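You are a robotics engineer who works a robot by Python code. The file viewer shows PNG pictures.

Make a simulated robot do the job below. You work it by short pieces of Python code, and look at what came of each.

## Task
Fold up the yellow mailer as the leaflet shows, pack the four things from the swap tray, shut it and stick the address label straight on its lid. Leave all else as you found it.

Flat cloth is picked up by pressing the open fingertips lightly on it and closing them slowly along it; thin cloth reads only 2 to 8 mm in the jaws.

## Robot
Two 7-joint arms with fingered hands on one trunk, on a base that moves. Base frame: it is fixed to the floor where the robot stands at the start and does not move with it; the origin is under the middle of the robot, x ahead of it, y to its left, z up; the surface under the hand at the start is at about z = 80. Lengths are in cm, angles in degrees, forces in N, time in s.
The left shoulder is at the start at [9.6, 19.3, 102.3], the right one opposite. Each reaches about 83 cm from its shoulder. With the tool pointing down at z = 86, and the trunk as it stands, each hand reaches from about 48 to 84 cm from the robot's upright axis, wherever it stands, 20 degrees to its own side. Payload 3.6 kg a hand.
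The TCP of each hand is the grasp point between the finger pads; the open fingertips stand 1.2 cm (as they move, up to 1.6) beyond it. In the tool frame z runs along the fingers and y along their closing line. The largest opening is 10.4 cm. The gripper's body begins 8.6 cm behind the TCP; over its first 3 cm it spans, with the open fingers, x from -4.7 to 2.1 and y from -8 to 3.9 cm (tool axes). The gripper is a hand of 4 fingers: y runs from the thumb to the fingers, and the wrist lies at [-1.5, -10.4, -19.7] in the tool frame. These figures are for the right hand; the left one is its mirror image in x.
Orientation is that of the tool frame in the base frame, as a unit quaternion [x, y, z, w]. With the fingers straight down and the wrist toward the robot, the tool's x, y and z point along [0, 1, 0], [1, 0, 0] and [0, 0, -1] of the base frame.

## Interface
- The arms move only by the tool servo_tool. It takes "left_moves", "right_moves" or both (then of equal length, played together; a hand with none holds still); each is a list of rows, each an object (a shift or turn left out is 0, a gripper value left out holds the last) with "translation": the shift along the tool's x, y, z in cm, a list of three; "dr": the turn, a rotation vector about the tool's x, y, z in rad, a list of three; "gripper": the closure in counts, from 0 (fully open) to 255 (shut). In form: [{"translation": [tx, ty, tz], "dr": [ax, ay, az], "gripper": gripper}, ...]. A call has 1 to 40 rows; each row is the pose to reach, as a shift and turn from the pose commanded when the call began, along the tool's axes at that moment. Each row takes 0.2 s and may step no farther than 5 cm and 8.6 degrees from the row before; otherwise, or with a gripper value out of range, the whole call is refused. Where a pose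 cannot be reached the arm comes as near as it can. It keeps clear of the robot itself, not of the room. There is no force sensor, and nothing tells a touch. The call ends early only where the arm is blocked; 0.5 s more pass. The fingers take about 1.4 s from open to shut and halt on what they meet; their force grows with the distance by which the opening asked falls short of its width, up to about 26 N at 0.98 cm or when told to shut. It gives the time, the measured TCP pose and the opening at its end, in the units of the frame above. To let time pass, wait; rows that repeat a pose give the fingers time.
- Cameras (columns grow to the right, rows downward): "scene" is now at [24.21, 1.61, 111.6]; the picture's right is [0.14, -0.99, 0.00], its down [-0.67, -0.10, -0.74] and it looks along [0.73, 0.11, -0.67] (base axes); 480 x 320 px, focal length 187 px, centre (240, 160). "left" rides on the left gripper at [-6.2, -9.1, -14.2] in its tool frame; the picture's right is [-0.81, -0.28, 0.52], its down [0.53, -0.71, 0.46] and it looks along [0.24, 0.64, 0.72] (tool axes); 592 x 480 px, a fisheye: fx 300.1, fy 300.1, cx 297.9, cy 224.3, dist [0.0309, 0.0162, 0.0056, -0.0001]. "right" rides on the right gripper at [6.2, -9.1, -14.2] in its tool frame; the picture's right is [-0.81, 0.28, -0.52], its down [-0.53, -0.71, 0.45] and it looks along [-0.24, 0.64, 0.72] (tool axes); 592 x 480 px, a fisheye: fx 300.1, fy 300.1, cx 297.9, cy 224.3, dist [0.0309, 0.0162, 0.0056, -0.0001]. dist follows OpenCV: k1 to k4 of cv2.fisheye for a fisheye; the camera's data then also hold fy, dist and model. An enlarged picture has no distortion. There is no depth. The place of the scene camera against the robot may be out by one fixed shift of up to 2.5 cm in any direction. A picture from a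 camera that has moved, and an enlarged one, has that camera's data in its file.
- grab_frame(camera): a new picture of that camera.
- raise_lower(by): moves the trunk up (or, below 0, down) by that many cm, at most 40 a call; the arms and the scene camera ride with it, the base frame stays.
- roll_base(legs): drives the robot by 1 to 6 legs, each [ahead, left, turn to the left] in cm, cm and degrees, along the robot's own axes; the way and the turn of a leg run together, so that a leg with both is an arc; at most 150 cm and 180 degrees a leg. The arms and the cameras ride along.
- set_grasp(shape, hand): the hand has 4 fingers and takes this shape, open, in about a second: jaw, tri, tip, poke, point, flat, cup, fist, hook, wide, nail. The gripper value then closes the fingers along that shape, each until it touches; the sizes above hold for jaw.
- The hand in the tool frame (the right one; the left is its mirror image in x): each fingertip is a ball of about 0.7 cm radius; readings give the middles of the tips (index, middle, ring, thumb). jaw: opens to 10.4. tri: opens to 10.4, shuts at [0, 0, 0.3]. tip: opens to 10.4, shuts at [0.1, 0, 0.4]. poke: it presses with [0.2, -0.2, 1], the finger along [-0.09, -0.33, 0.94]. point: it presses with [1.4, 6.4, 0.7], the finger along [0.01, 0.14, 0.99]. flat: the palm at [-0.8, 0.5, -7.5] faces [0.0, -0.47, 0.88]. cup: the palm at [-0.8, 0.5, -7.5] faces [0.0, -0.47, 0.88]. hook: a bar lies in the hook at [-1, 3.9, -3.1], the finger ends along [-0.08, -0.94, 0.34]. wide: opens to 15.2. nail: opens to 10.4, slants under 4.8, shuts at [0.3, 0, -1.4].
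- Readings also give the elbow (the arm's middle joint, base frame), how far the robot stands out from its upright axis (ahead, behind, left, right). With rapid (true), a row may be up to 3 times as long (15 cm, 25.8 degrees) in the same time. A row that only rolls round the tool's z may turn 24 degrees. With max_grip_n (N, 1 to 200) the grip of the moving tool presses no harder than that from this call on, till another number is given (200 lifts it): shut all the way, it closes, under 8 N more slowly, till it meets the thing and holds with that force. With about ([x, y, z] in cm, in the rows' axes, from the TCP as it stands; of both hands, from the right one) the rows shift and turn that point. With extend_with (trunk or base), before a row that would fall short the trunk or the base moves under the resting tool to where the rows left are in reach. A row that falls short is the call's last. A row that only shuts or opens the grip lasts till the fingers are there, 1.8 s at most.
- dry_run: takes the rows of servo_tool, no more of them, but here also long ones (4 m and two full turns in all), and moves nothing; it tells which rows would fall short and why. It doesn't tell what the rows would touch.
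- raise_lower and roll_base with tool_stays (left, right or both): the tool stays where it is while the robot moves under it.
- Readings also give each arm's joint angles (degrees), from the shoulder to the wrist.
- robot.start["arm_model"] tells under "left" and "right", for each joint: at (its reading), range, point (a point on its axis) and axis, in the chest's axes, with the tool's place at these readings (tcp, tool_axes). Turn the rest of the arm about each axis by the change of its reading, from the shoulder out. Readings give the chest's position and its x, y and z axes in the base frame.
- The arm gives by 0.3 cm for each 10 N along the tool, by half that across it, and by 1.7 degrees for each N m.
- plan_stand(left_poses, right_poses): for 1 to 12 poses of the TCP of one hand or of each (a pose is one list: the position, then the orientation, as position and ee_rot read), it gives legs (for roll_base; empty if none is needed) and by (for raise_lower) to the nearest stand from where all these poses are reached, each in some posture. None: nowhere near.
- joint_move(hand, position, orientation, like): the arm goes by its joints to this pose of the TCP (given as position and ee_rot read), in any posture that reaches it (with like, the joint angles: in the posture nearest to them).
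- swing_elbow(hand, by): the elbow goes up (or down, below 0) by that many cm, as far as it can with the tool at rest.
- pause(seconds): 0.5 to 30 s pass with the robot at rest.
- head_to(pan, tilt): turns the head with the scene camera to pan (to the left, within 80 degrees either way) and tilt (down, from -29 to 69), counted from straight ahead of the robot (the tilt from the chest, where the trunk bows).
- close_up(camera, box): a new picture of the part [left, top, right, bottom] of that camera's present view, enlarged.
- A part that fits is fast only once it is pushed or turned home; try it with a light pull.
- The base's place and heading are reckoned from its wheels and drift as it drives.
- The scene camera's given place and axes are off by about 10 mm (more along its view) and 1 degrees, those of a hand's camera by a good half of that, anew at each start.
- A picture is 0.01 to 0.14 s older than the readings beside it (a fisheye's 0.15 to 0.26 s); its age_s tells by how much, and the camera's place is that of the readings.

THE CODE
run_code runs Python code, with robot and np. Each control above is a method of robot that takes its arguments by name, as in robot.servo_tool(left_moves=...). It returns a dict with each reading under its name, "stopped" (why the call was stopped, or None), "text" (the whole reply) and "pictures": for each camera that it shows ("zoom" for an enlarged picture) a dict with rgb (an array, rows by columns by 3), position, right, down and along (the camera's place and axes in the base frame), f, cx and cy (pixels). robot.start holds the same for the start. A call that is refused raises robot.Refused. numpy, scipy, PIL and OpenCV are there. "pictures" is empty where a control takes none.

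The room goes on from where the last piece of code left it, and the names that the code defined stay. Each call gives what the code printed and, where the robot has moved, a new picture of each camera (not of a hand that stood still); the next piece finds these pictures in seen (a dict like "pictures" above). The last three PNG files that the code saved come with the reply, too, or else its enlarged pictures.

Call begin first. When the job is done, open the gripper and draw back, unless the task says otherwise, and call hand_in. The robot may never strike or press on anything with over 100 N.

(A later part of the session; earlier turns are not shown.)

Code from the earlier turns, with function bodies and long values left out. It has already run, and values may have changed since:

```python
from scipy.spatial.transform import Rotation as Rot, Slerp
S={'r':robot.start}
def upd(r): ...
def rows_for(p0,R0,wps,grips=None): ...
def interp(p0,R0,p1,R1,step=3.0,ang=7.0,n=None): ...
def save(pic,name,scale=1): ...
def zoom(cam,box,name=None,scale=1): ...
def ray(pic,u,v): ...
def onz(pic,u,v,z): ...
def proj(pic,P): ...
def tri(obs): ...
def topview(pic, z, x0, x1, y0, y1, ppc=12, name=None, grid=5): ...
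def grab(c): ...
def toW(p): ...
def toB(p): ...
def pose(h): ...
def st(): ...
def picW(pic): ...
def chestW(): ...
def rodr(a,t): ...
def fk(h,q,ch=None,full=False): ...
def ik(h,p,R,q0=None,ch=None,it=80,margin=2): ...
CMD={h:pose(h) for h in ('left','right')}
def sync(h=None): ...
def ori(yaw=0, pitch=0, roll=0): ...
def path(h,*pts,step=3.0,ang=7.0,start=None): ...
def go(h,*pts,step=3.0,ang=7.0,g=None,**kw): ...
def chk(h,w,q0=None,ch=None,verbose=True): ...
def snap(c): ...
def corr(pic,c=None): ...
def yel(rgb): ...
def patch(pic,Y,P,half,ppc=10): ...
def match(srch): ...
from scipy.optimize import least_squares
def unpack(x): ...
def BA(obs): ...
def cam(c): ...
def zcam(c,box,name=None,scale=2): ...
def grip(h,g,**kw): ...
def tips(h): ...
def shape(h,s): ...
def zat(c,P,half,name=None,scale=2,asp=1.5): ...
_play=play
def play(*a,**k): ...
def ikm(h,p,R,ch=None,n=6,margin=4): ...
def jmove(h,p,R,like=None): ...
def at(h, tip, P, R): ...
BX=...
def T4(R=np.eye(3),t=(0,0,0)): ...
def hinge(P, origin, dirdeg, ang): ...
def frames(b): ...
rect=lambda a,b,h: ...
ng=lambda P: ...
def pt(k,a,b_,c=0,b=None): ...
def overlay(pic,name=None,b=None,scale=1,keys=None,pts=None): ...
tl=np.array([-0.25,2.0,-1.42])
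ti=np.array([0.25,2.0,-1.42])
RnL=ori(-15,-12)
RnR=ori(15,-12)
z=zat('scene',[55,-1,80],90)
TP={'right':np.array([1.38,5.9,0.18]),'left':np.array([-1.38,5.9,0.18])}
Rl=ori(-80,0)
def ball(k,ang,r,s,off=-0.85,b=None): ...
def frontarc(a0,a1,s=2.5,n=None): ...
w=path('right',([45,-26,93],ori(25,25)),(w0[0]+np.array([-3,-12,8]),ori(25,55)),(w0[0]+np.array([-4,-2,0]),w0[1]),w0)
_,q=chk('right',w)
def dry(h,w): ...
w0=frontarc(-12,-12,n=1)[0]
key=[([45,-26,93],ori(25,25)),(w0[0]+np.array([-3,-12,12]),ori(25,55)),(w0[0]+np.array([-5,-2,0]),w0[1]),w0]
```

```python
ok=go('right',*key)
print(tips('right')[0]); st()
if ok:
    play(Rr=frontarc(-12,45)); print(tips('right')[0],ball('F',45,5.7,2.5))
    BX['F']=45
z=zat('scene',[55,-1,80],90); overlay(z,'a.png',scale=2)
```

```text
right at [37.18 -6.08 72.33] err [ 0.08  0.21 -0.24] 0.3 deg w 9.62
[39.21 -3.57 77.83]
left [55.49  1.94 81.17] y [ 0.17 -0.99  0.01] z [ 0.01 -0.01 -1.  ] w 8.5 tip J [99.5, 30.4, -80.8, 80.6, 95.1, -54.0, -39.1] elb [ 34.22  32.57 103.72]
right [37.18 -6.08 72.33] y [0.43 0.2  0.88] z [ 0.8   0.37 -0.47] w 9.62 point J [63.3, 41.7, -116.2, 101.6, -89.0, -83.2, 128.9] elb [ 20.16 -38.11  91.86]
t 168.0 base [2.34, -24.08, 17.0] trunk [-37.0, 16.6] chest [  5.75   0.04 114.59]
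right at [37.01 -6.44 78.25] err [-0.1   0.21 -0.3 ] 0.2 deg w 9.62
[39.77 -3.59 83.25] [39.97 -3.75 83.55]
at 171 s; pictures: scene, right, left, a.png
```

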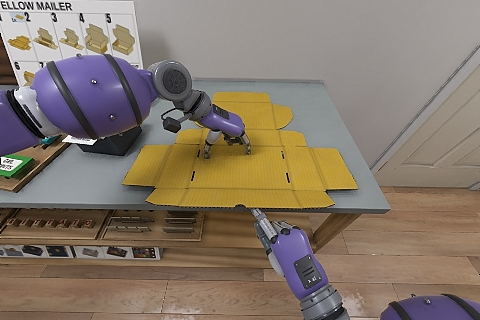

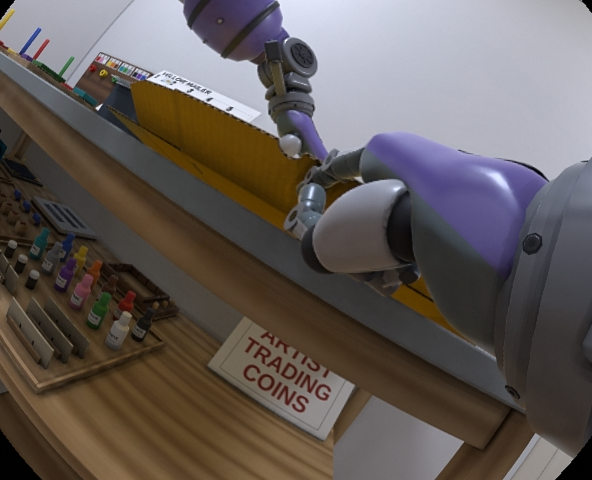

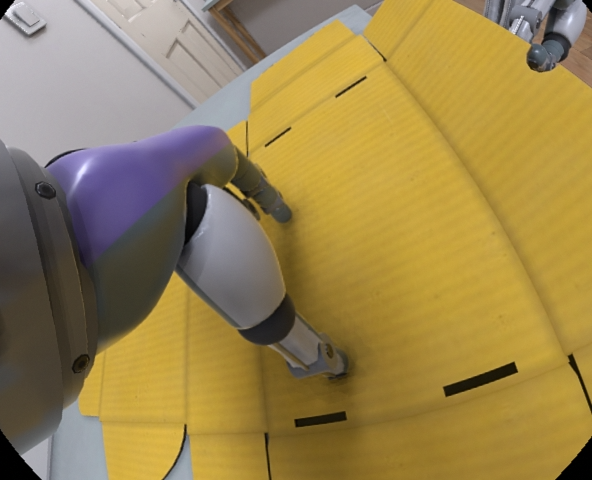

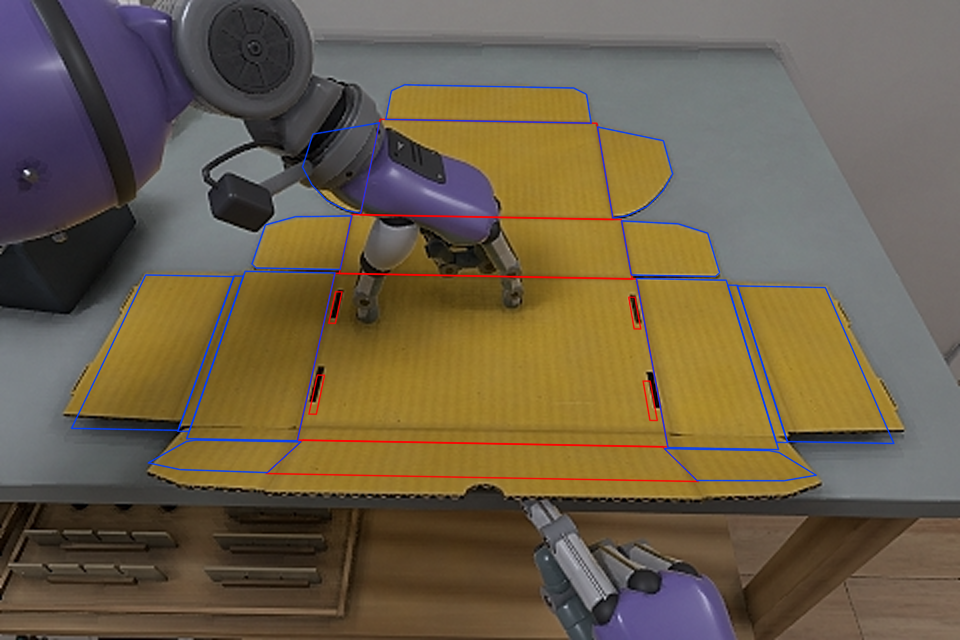

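```python
print(pose('left')[0]-CMD['left'][0],S['r']['left_fingertips'],tips('left')[[0,3]])
play(Rr=frontarc(45,-8))
BX['F']=10
z=zat('scene',[55,-1,80],90); overlay(z,'a.png',scale=2)
overlay(cam('left'),'b.png',scale=1.5)
```

```text
[-0.01 -0.21  0.71] [[0.01, 5.0, 0.36], [0.91, -0.41, -4.71], [2.47, -0.71, -5.43], [0.06, -5.82, 0.08]] [[56.36 -3.14 81.28]
 [54.54  7.53 81.5 ]]
right at [37.13 -5.99 72.87] err [ 0.17  0.31 -0.08] 0.2 deg w 9.62
at 176 s; pictures: scene, right, left, a.png, b.png
```

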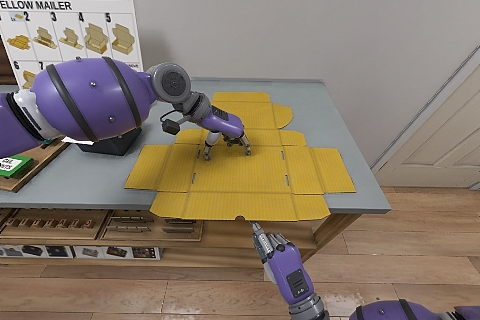

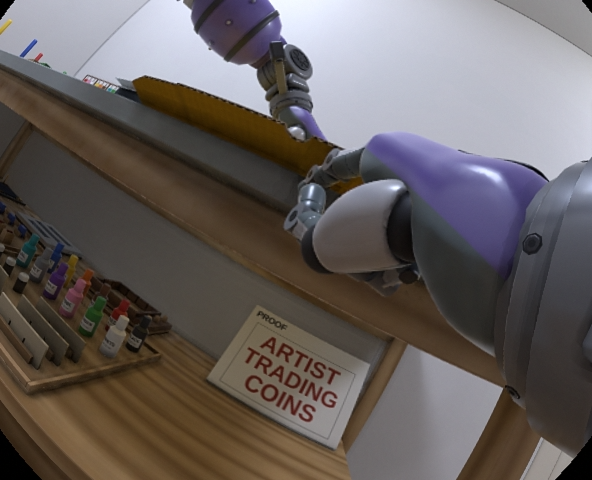

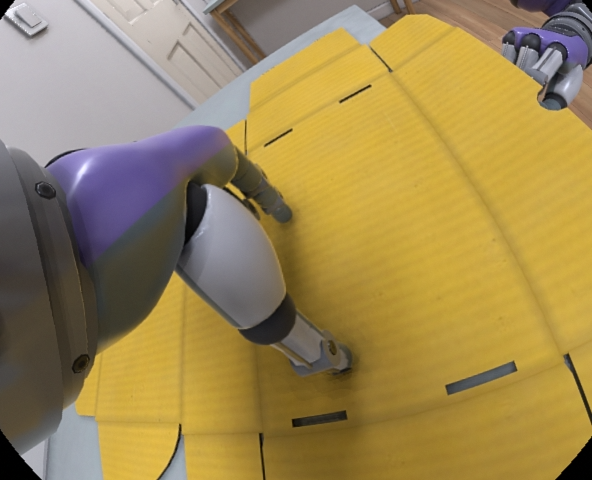

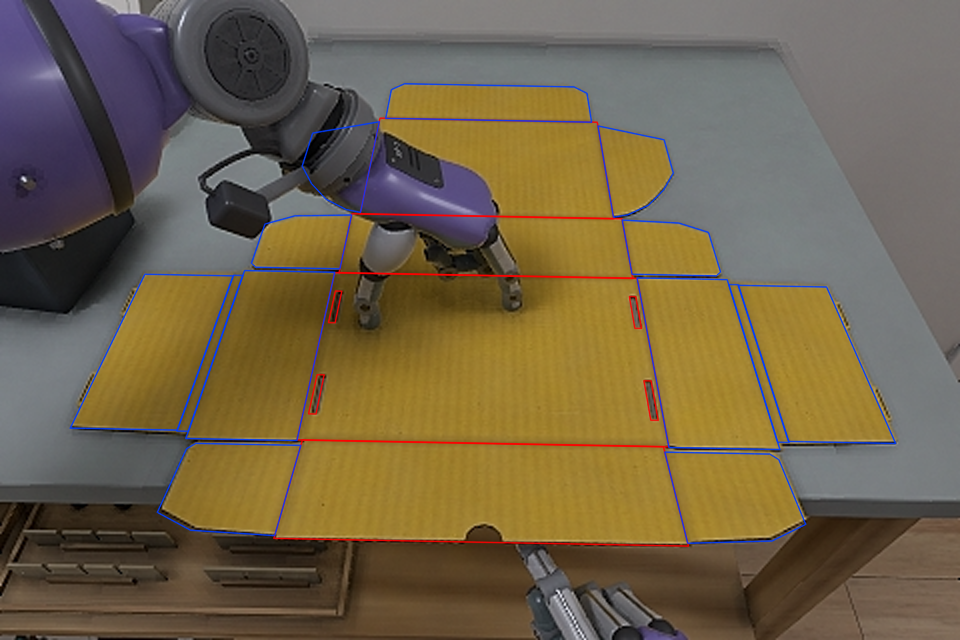

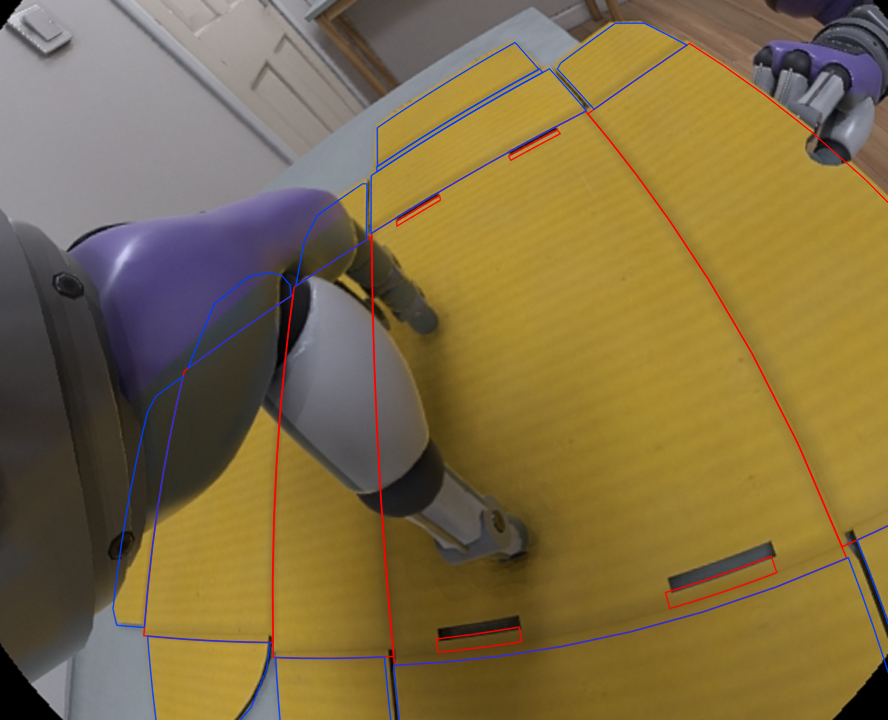

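```python
Rl=ori(-90,0)
go('left',[55.5,2,83],([51.5,1,83],Rl),quiet=True,g=0)
go('left',[51.5,1,80.75],step=0.7)
play(Rr=frontarc(-8,115)); print(tips('right')[0],ball('F',115,5.7,2.5),pose('left')[0]-CMD['left'][0])
BX['F']=115
overlay(cam('left'),'a.png',scale=1.3)
play(Rr=frontarc(115,50))
BX['F']=85
z=zat('scene',[55,-1,80],90); overlay(z,'b.png',scale=2)
overlay(cam('left'),'c.png',scale=1.3)
```

```text
left at [51.4   0.84 81.09] err [-0.1  -0.16  0.34] 0.2 deg w 10.34
right at [42.54 -6.64 81.79] err [0.11 0.46 0.13] 0.8 deg w 0.0
[46.36 -3.14 86.26] [46.24 -3.75 85.65] [-0.06 -0.14  0.44]
right at [37.39 -6.34 78.8 ] err [ 0.04  0.35 -0.21] 0.2 deg w 9.59
at 190 s; pictures: scene, right, left, a.png, b.png, c.png
```

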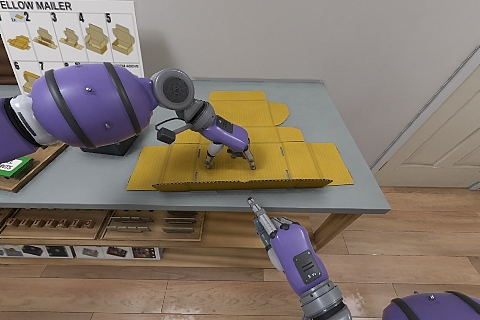

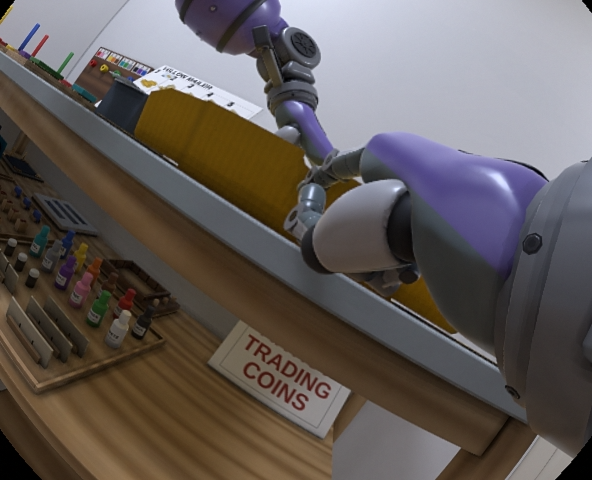

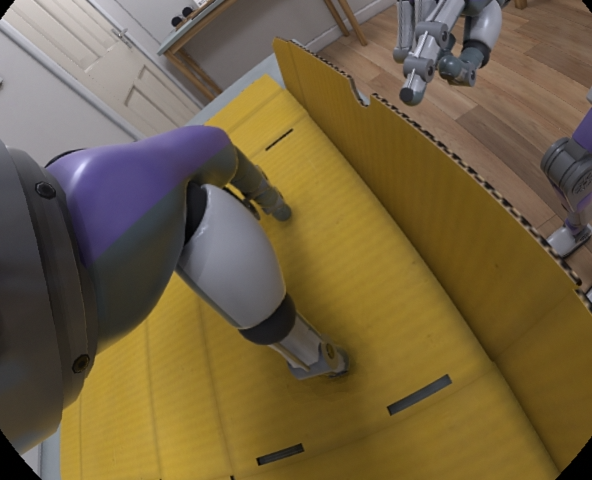

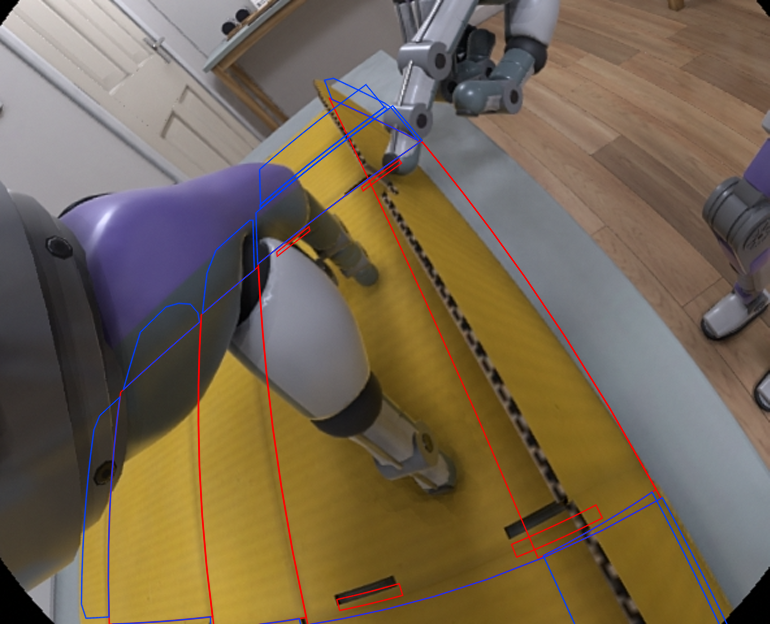

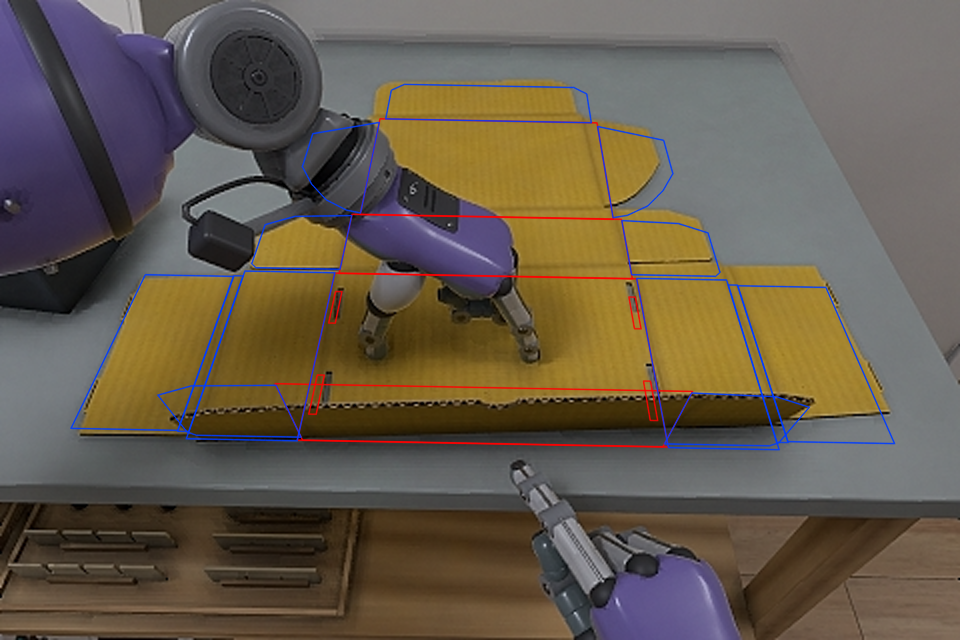

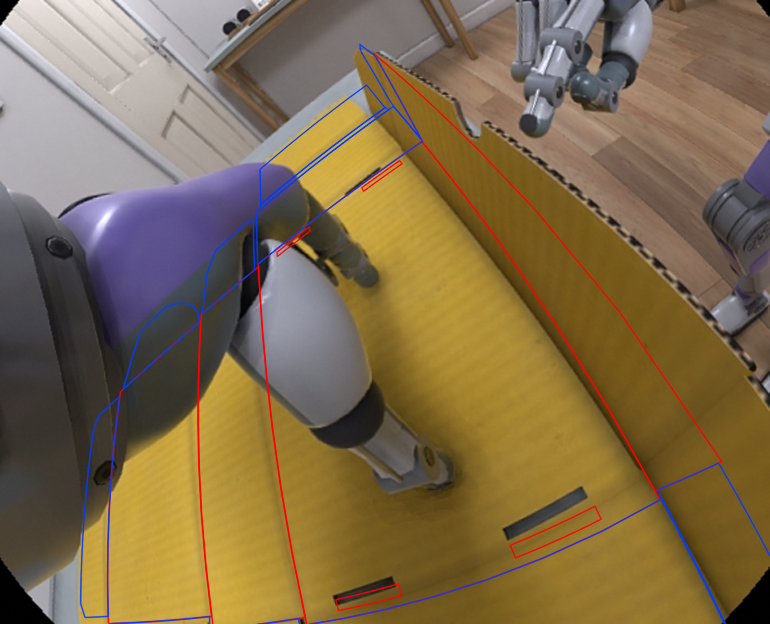

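```python
def fit(keys,obs,upd_=True):
    # obs: (pic,scale,panel,a,b,u,v)
    def res(x):
        b=dict(BX); b.update(zip(keys,x)); out=[]
        for pic,sc,k,a,b_,u,v in obs:
            P=pt(k,a,b_,0,b); d=np.linalg.norm(P-pic['position'])
            out+=list((proj(pic,P)[0]-((np.array([u,v])+.5)/sc-.5))*d/pic['f'])
        return np.r_[out,(x-x0)*0.002]
    x0=np.array([BX[k] for k in keys],float); s=least_squares(res,x0)
    print({k:round(float(v),2) for k,v in zip(keys,s.x)},'res cm',np.hypot(*s.fun[:2*len(obs)].reshape(-1,2).T).round(2))
    if upd_: BX.update({k:float(v) for k,v in zip(keys,s.x)})
pl=cam('left')
fit(['x','y','yaw','F'],[(z,2,'IL',7.05,7.13,80,433),(z,2,'IR',7.05,-7.13,889,411),(z,2,'IR',7.05,7.13,817,266),(z,2,'floor',4.05,-11.52,632,297),
  (z,2,'eFR',7.25,-5.7,812,403),(z,2,'eFL',7.25,5.7,170,420),(z,2,'F',7.28,0,494,401)])
overlay(z,'a.png',scale=2); overlay(pl,'b.png',scale=1.3)
```

```text
{'x': 53.36, 'y': -1.54, 'yaw': 2.88, 'F': 69.95} res cm [0.1  0.09 0.21 0.06 0.31 0.32 0.23]
at 192 s; pictures: a.png, b.png
```

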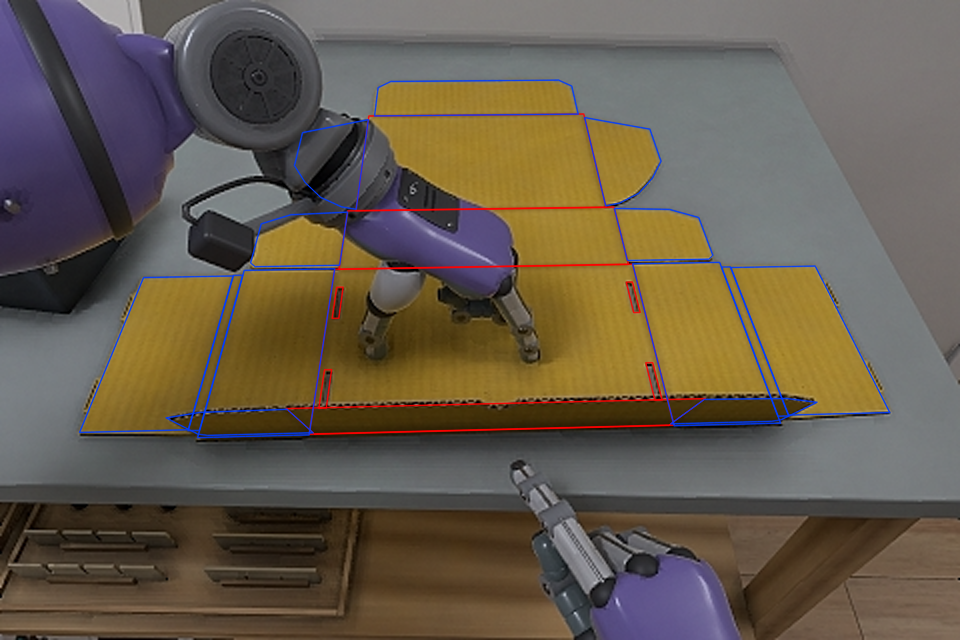

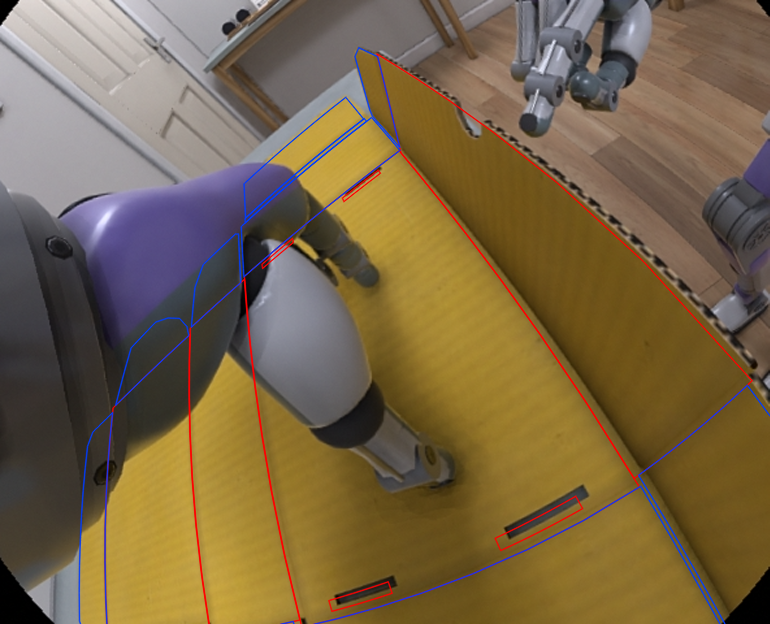

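```python
go('left',[51.5,1,82.5],[53.8,-1,82.5],quiet=True,g=0)
go('left',[53.8,-1,80.65],step=0.7)
def frontarc(a0,a1,s=2.5,n=None,r=5.9):
    out=[]
    for a in np.linspace(a0,a1,n or int(abs(a1-a0)/6)+2):
        out.append(at('right',TP['right'],ball('F',a,r,s),ori(20,np.interp(a,[0,60,140],[62,45,25]))))
    return out
w=frontarc(55,135,s=-2.6)
go('right',w[0],quiet=True)
play(Rr=w); print(tips('right')[0],ball('F',135,5.9,-2.6),pose('left')[0]-CMD['left'][0])
BX['F']=135
overlay(cam('left'),'a.png',scale=1.3)
play(Rr=frontarc(135,65,s=-2.6))
BX['F']=90
z=zat('scene',[55,-1,80],90); overlay(z,'b.png',scale=2)
overlay(cam('left'),'c.png',scale=1.3)
```

```text
left at [53.81 -1.02 81.09] err [ 0.01 -0.02  0.44] 0.3 deg w 9.23
right at [44.13 -2.18 82.2 ] err [-0.15  0.25  0.05] 0.6 deg w 9.59
[49.01  1.08 85.24] [49.11  0.85 84.89] [ 0.05 -0.12  0.62]
right at [38.54 -2.18 80.61] err [ 0.06  0.21 -0.18] 0.3 deg w 0.0
at 205 s; pictures: scene, right, left, a.png, b.png, c.png
```

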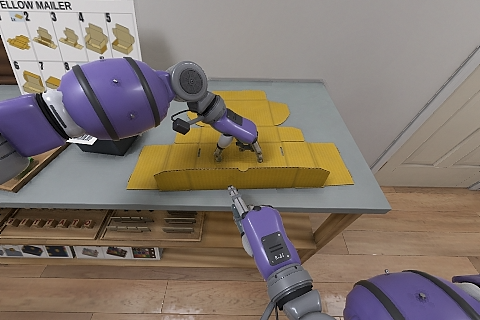

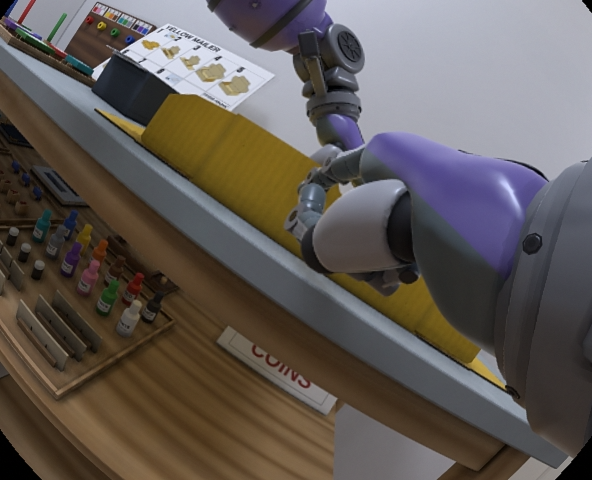

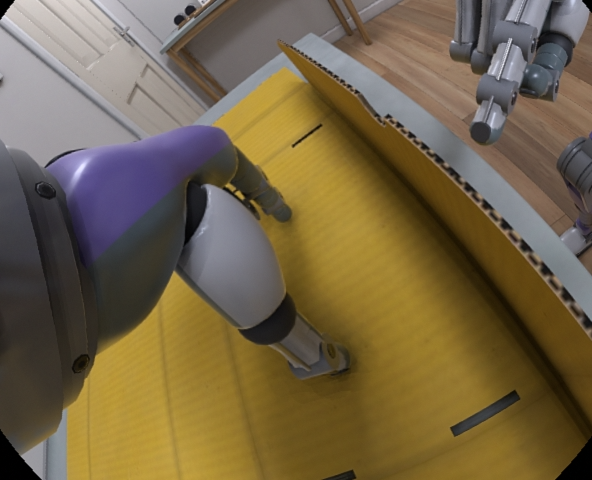

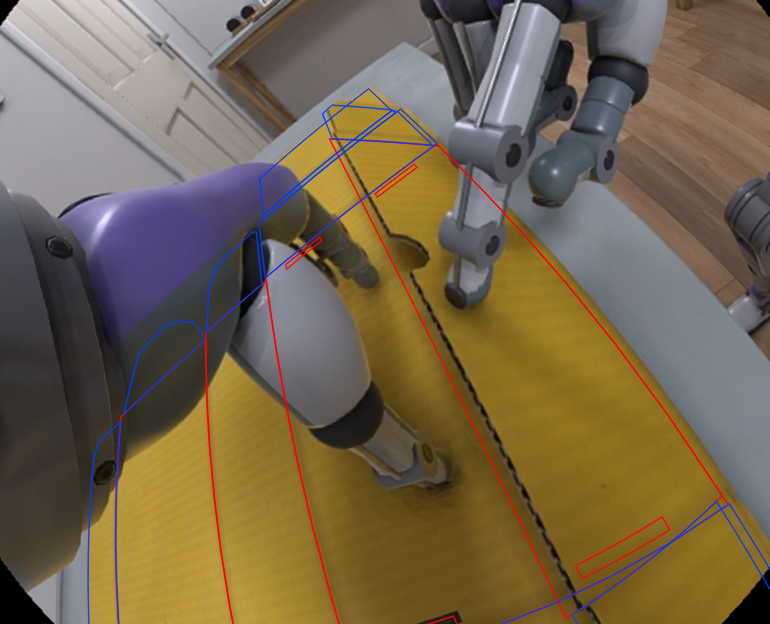

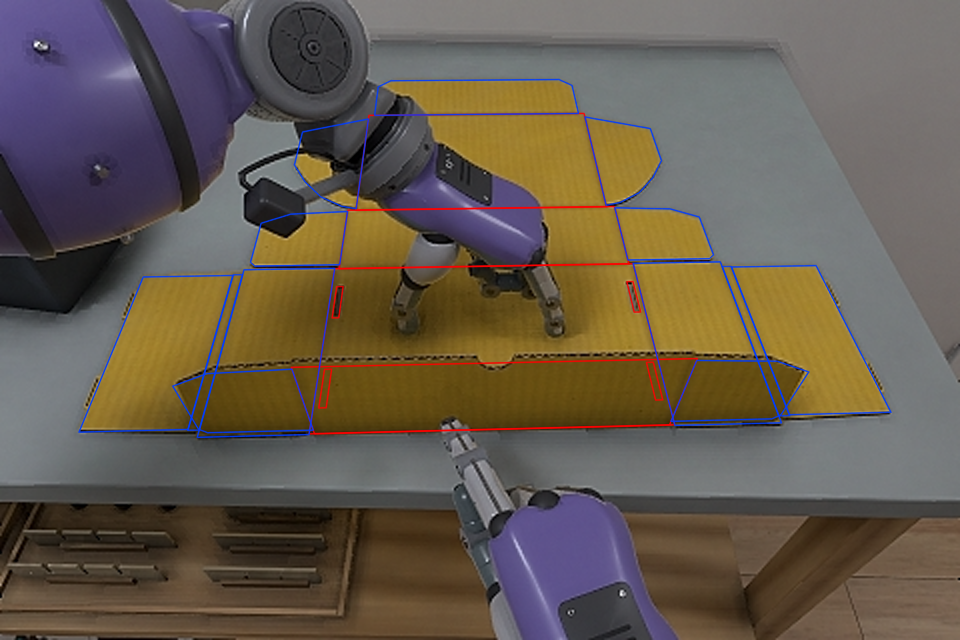

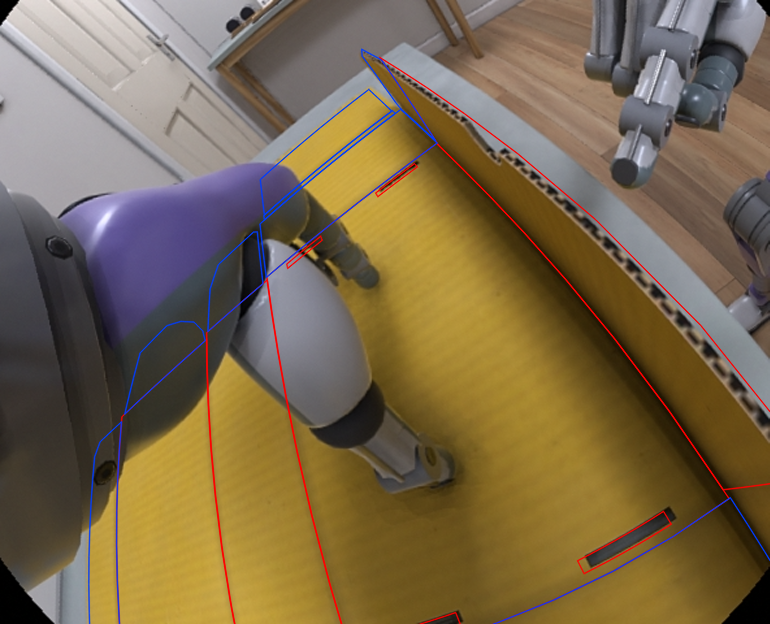

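```python
BX['F']=93
go('right',(CMD['right'][0]+np.array([-1,-8,8]),ori(20,35)),([46,-22,95],ori(20,15)),quiet=True)
go('left',[53.8,-1,93],([58,16,95],ori(-40,-5)),quiet=True)
shape('left','nail'); shape('right','nail'); play(gl=190,gr=190,quiet=True)
wl=path('left',at('left',tl,[61.3,21,93],RnL),at('left',tl,[61.3,21,83],RnL)); wr=path('right',at('right',ti,[63.6,-24,93],RnR),at('right',ti,[63.6,-24,83],RnR))
chk('left',wl);chk('right',wr)
play(wl,wr)
play(path('left',at('left',tl,[61.2,21,80.7],RnL),step=1),path('right',at('right',ti,[63.4,-24,80.78],RnR),step=1))
print(tips('left')[[0,3]],tips('right')[[0,3]])
```

```text
right at [38.17 -5.95 84.45] err [ -7.83  16.05 -10.55] 24.6 deg w 0.0
TEXT: ['right hand out of reach, approached as far as the arm can: row 2 (row 2: joint 4 at its end (1 is at the shoulder); short by 0.4 cm and 0.0 degrees)']
left worst 0.00 cm 0.0 deg q [106.  48. -87.  87.  69. -59.  28.]
right worst 1.21 cm 1.8 deg q [ 118.   47. -105.   79.   82.  -49.   22.]
left at [58.12 17.35 94.17] err [-1.07 -4.48 12.14] 19.6 deg w 2.65
right at [38.47 -5.95 84.41] err [-23.02  18.88   2.38] 51.6 deg w 2.72
TEXT: ['right hand out of reach, approached as far as the arm can: row 1 (row 1: joint 4 at its end (1 is at the shoulder); short by 2.6 cm and 4.0 degrees)']
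left at [58.21 17.43 91.78] err [-0.88 -4.39 12.05] 19.6 deg w 2.65
right at [ 61.11 -24.86  79.85] err [-0.18 -0.04  0.04] 0.4 deg w 2.83
[[59.97 16.05 92.95]
 [56.51 18.37 93.54]] [[ 63.33 -24.1   80.79]
 [ 59.44 -25.13  81.75]]
at 223 s; pictures: scene, right, left
```

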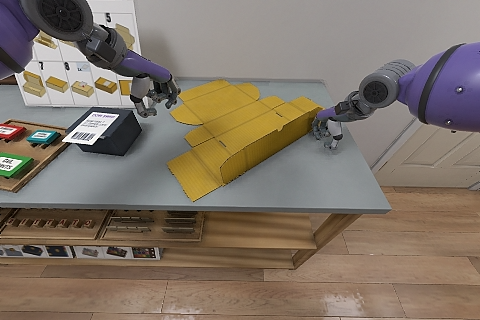

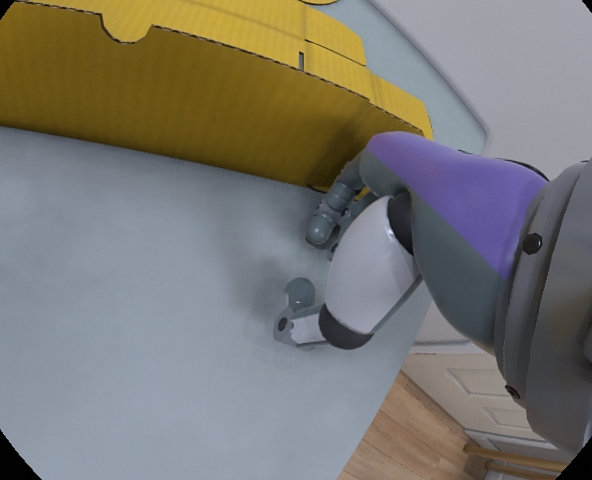

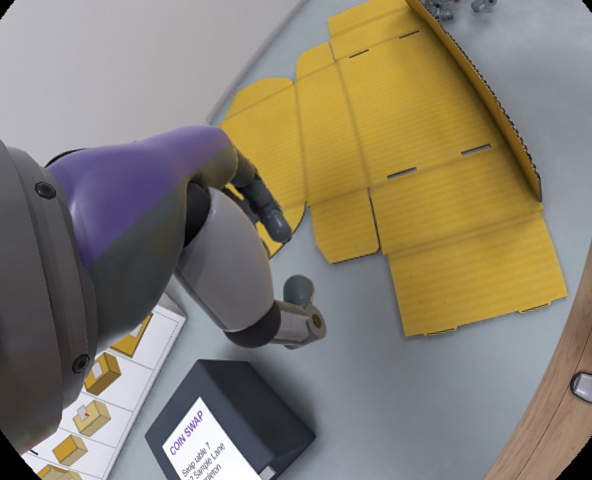

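```python
class Short(Exception): pass
def play(*a,soft=False,**k):
    ok=_play(*a,**k); t=S['r']['text']
    if (not ok) or 'out of reach' in t or 'short by' in t:
        for h in ('left','right'):
            p,R=pose(h)
            if np.linalg.norm(p-CMD[h][0])>1.0 or (R*CMD[h][1].inv()).magnitude()>0.04 or h+' hand out of reach' in t: sync(h)
        if not soft: raise Short('move fell short')
        return False
    return True
sync()
go('right',CMD['right'][0]+np.array([-1.5,-1.5,1]),CMD['right'][0]+np.array([-3,-4,14]),quiet=True)
z=zat('scene',[65,0,80],100); save(z,'a.png',2)
st()
```

```text
left [58.23 17.39 91.73] y [ 0.82 -0.56 -0.11] z [-0.1   0.06 -0.99] w 2.65 nail J [112.8, 49.6, -82.5, 94.2, 80.0, -62.3, 11.5] elb [ 29.78  41.19 111.86]
right [ 58.15 -29.05  93.75] y [ 0.95  0.25 -0.21] z [-0.2  -0.05 -0.98] w 2.7 nail J [132.0, 57.4, -105.3, 88.8, 89.2, -61.0, 17.8] elb [ 26.48 -44.21 117.46]
t 224.4 base [2.34, -24.07, 17.0] trunk [-37.0, 16.6] chest [  5.79   0.03 115.14]
at 224 s; pictures: scene, right, a.png
```

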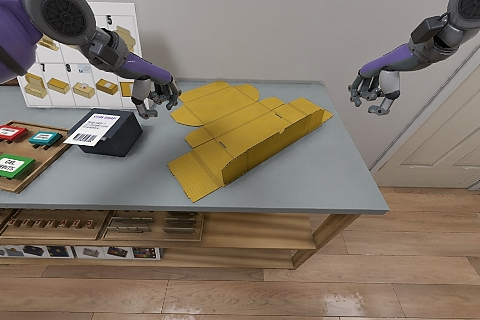

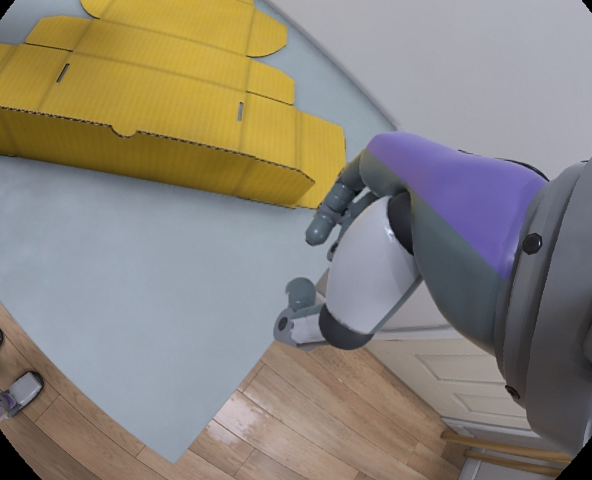

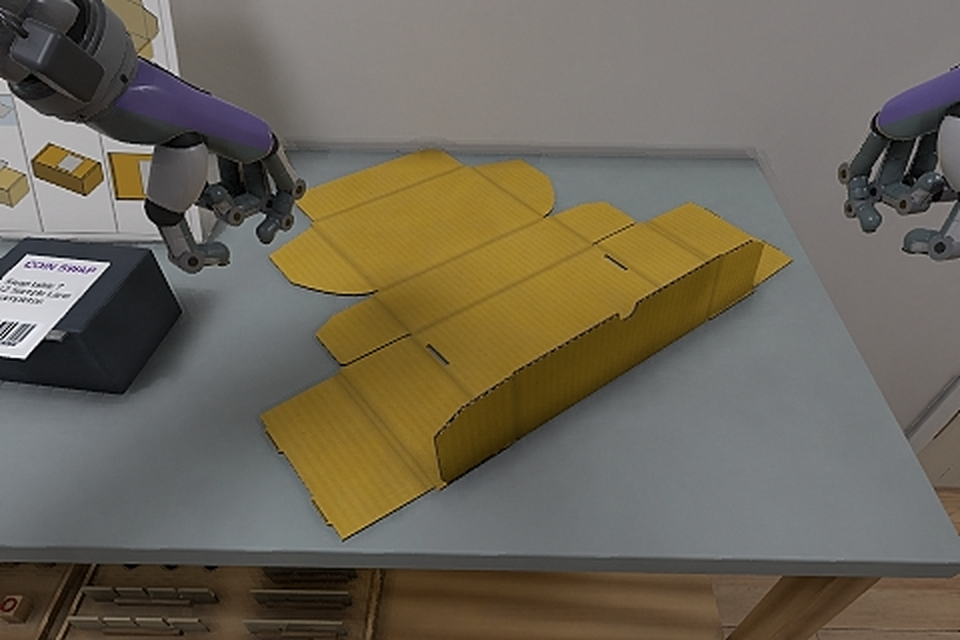

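```python
BX.update(x=66,y=-5,yaw=42)
fit(['x','y','yaw','F'],[(z,2,'IL',7.05,7.13,343,539),(z,2,'IL',7.05,-7.13,261,417),(z,2,'IR',7.05,-7.13,792,261),(z,2,'IR',7.05,7.13,691,203),(z,2,'floor',4.05,-11.52,616,262),(z,2,'floor',4.05,11.52,438,354),
  (z,2,'eFR',7.25,-5.7,763,244),(z,2,'eFL',7.25,5.7,435,436),(z,2,'F',7.28,0,626,307)])
overlay(z,'a.png',scale=2)
print(pt('F',6,0),pt('T',6.75,9),pt('T',6.75,-9))
```

```text
{'x': 64.39, 'y': -7.53, 'yaw': 38.75, 'F': 97.95} res cm [0.23 0.27 0.37 0.25 0.04 0.21 0.52 0.25 0.08]
[ 59.03 -11.83  86.06] [87.37 22.45 80.12] [98.63  8.41 80.12]
at 224 s; pictures: a.png
```

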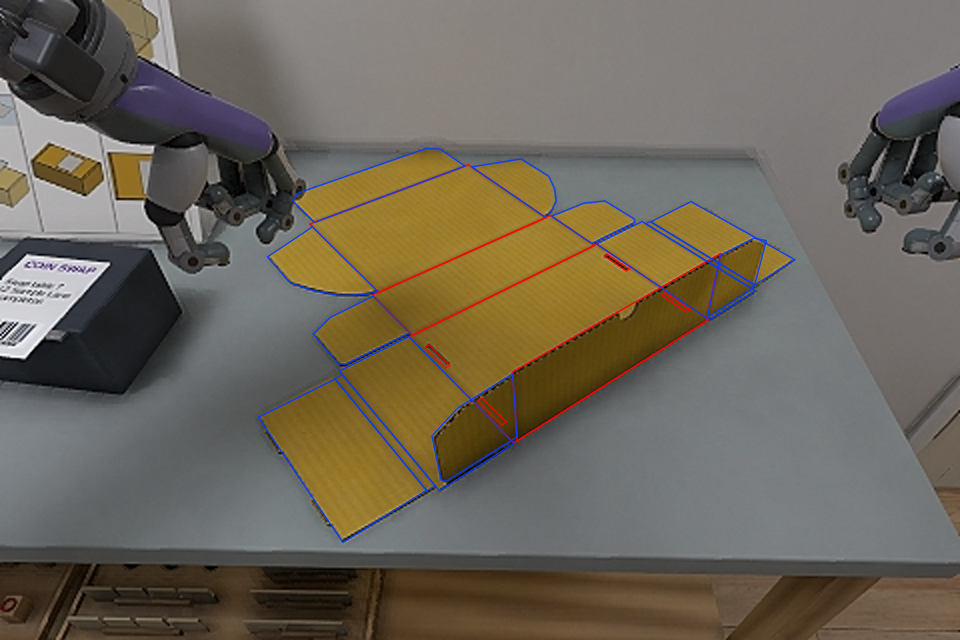

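```python
_play2=play
def play(L=None,Rr=None,gl=None,gr=None,check=True,**k):
    if check and (L or Rr):
        n=max(len(L or []),len(Rr or [])); idx=sorted(set(np.linspace(0,n-1,min(n,40)).round().astype(int)))
        a={}
        for h,w in (('left',L),('right',Rr)):
            if w: w=list(w)+[w[-1]]*(n-len(w)); a[h+'_moves']=rows_for(*CMD[h],[w[i] for i in idx])
        t=robot.dry_run(**a)['text']
        if 'every row is in reach' not in t or 'short' in t:
            print('DRY:',t[:600]); raise Short('dry run failed, nothing moved')
    return _play2(L,Rr,gl,gr,**k)
go('left',([52,26,102],ori(-30,0)),quiet=True)
shape('right','jaw'); grip('right',120,quiet=True)
Rg=ori(BX['yaw'],-5); Pg=pt('F',4.4,0)
go('right',(Pg+np.array([0.5,0.5,9]),Rg),quiet=True)
go('right',(Pg,Rg),step=1.5)
save(zat('right',Pg,130),'a.png',1.2)
save(zat('left',Pg,50),'b.png',1.2)
```

```text
right at [ 58.97 -12.08  84.36] err [ 0.1  -0.11 -0.12] 0.2 deg w 5.51
at 232 s; pictures: scene, right, left, a.png, b.png
```

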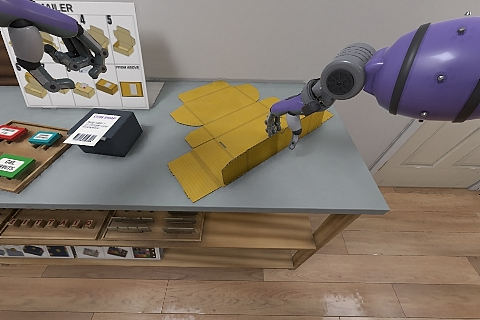

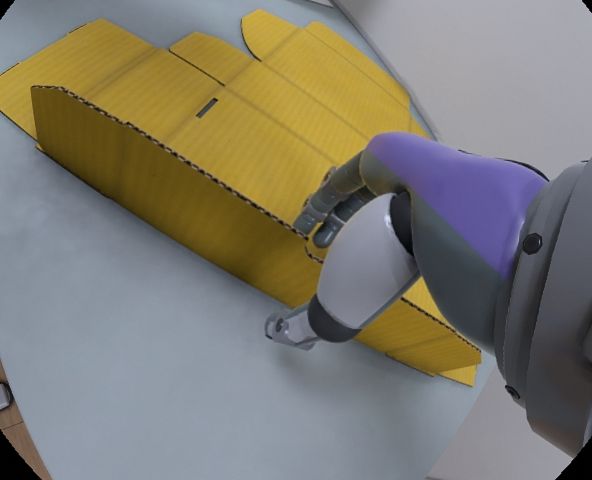

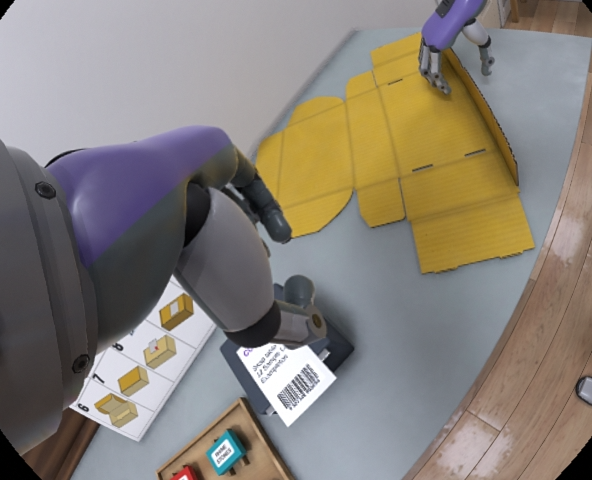

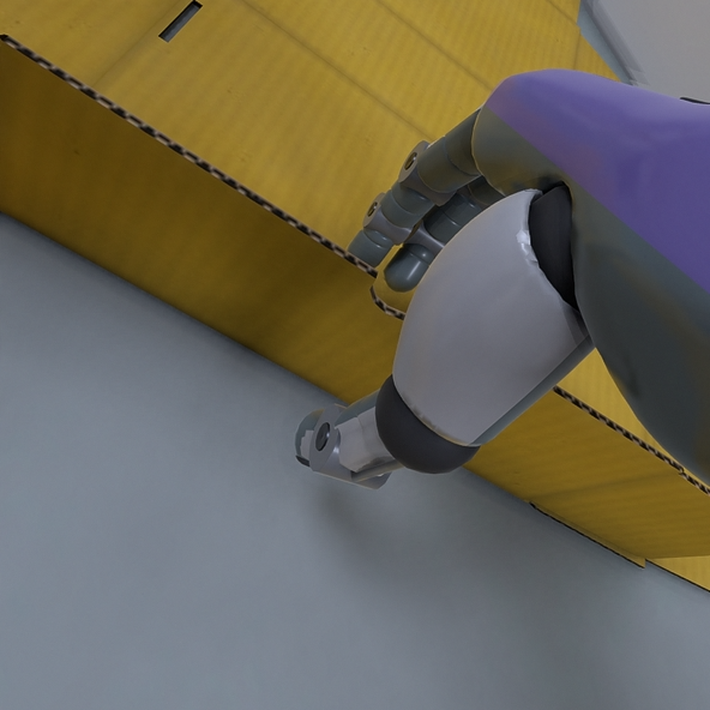

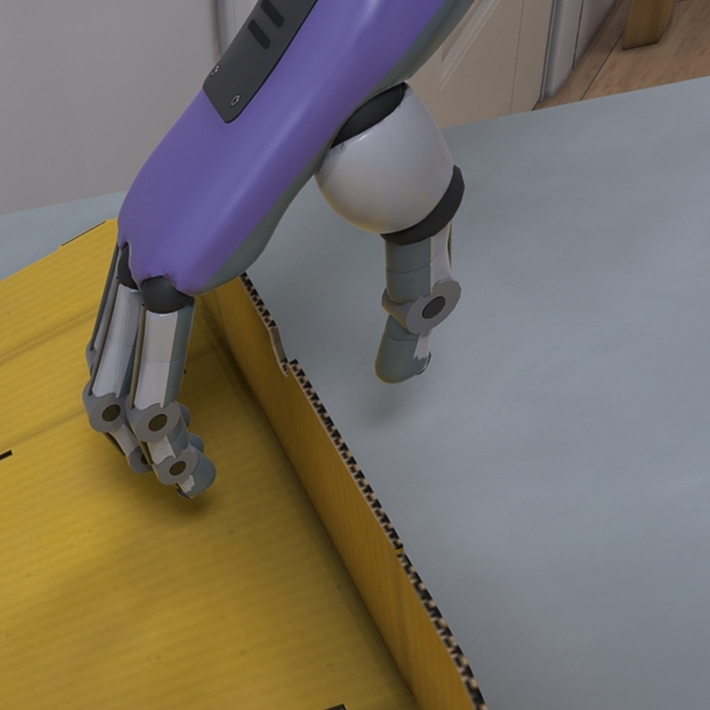

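```python
grip('right',255,max_grip_n=18)
print(S['r']['right_fingertips'])
go('right',(np.array([52,-11,84.6]),ori(25,-5)),(np.array([45,-6,84.6]),ori(0,-5)),step=1.2,ang=3)
BX.update(x=52.3,y=-6,yaw=0)
z=zat('scene',[58,-3,80],90); overlay(z,'a.png',scale=2)
```

```text
right at [ 58.96 -12.06  84.36] err [ 0.1  -0.09 -0.12] 0.2 deg w 0.02
[[0.32, 0.21, 0.43], [-1.07, 0.29, 0.18], [-2.79, 0.21, -0.05], [-0.18, -0.99, 0.24]]
right at [45.18 -6.15 84.5 ] err [ 0.18 -0.15 -0.1 ] 0.2 deg w 0.02
at 238 s; pictures: scene, right, a.png
```

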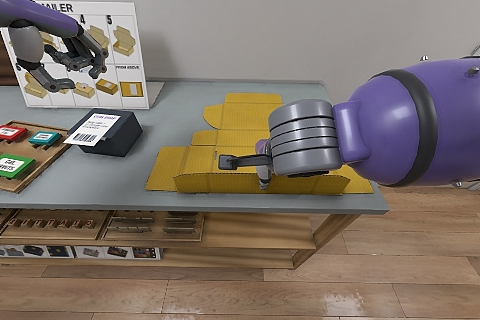

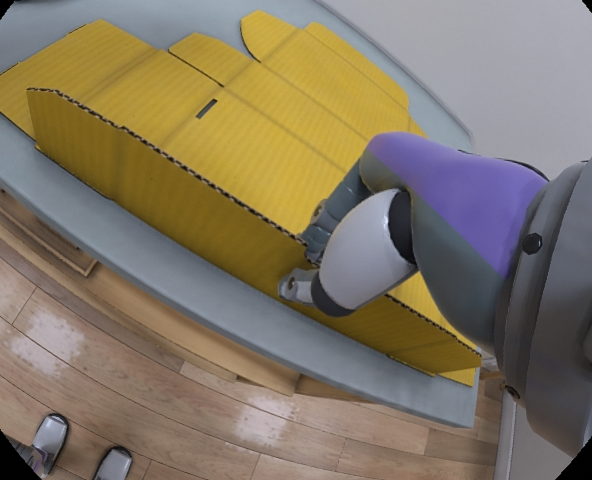

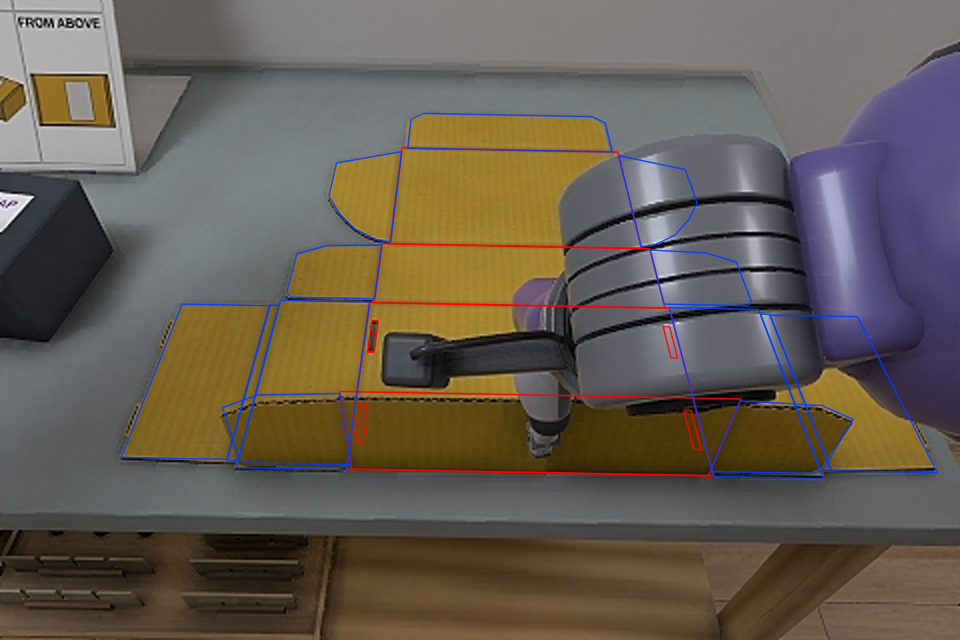

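```python
def oriax(z,y):
    z=np.array(z,float);z/=np.linalg.norm(z);y=np.array(y,float);y-=z*(y@z);y/=np.linalg.norm(y)
    return Rot.from_matrix(np.stack([np.cross(y,z),y,z],1))
RY=lambda a:Rot.from_euler('y',a,degrees=True); RX=lambda a:Rot.from_euler('x',a,degrees=True); RZ=lambda a:Rot.from_euler('z',a,degrees=True)
TJ={'left':np.array([1.1,5.9,0.35]),'right':np.array([-1.1,5.9,0.35])}
b=dict(BX);b.update(x=47.0,y=-5)
for yaw in (0,20,35):
  R0=RZ(yaw)*oriax([0,-1,-0.15],[0,0,-1]); q=None
  for th in (0,30,60,90,110):
    b['B']=th;b['L']=th*0.2
    P=pt('L',7,13,-0.9,b); p,R=at('left',TJ['left'],P,RY(-th*0.85)*R0)
    if q is None: q,e,a=ikm('left',p,R)
    else: q,e,a=ik('left',p,R,q)
    _,_,pts,_=fk('left',q,full=True)
    print(yaw,th,P,q.round(0),round(e,2),round(a,1),'wrist',pts[5],'elbow',pts[3])
```

```text
0 0 [68.97  8.   79.22] [ 106.    3.  -59.    6.  -74.   83. -106.] 2.77 3.0 wrist [ 66.39  20.43 101.17] elbow [ 38.34  18.75 108.12]
0 30 [67.19  8.   87.14] [ 108.    9.  -57.    4.  -70.   81. -122.] 3.55 11.3 wrist [ 66.23  27.24 103.21] elbow [ 38.48  21.89 109.48]
0 60 [61.35  8.   92.8 ] [ 105.   13.  -49.    4.  -60.   88. -153.] 8.98 28.7 wrist [ 64.99  30.97 100.37] elbow [ 37.99  23.99 108.16]
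0 90 [53.39  8.   94.33] [  97.   13.   -4.    4.  -90.   98. -170.] 13.75 44.0 wrist [62.35 32.65 93.12] elbow [ 36.77  26.12 104.99]
0 110 [48.2   8.   92.76] [  91.   13.    3.    4.  -90.  104. -170.] 16.07 58.9 wrist [59.56 33.12 87.2 ] elbow [ 35.46  26.59 101.85]
20 0 [68.97  8.   79.22] [ 92.  24. -57.  46.  98. -63. 115.] 0.01 0.0 wrist [62.61 24.23 98.36] elbow [ 34.41  29.77 101.81]
20 30 [67.19  8.   87.14] [ 83.  43. -56.  87.  85. -40. 126.] 0.01 0.0 wrist [ 53.22  24.25 101.69] elbow [ 28.17  38.72 100.72]
20 60 [61.35  8.   92.8 ] [ 66.  54. -49. 113.  51. -20. 141.] 0.01 0.0 wrist [42.5  24.25 99.91] elbow [20.81 43.41 99.17]
20 90 [53.39  8.   94.33] [ 31.  49. -27. 123.  16.  -0. 140.] 0.0 0.0 wrist [33.3  24.24 92.63] elbow [10.36 41.89 92.68]
20 110 [48.2   8.   92.76] [ 17.  41. -23. 116.   5.  23. 128.] 0.0 0.0 wrist [29.48 24.24 85.26] elbow [ 4.85 38.75 89.81]
35 0 [68.97  8.   79.22] [ 87.  30. -58.  66.  83. -51. 144.] 0.0 0.0 wrist [58.64 22.04 98.36] elbow [31.91 33.04 99.98]
35 30 [67.19  8.   87.14] [ 78.  44. -56.  96.  59. -32. 159.] 0.0 0.0 wrist [49.63 22.05 99.97] elbow [26.46 39.39 99.28]
35 60 [61.35  8.   92.8 ] [ 52.  47. -39. 116.  20. -20. 170.] 0.0 0.0 wrist [39.98 22.05 96.81] elbow [18.14 40.84 94.05]
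35 90 [53.39  8.   94.33] [ 23.  34. -20. 119.  -7.   7. 162.] 0.0 0.0 wrist [32.37 22.04 88.75] elbow [ 7.05 36.04 87.74]
35 110 [48.2   8.   92.76] [ 15.  24. -15. 109. -14.  35. 150.] 0.0 0.0 wrist [29.72 22.04 81.28] elbow [ 2.58 31.1  85.64]
at 238 s; pictures: none, as the robot has not moved
```

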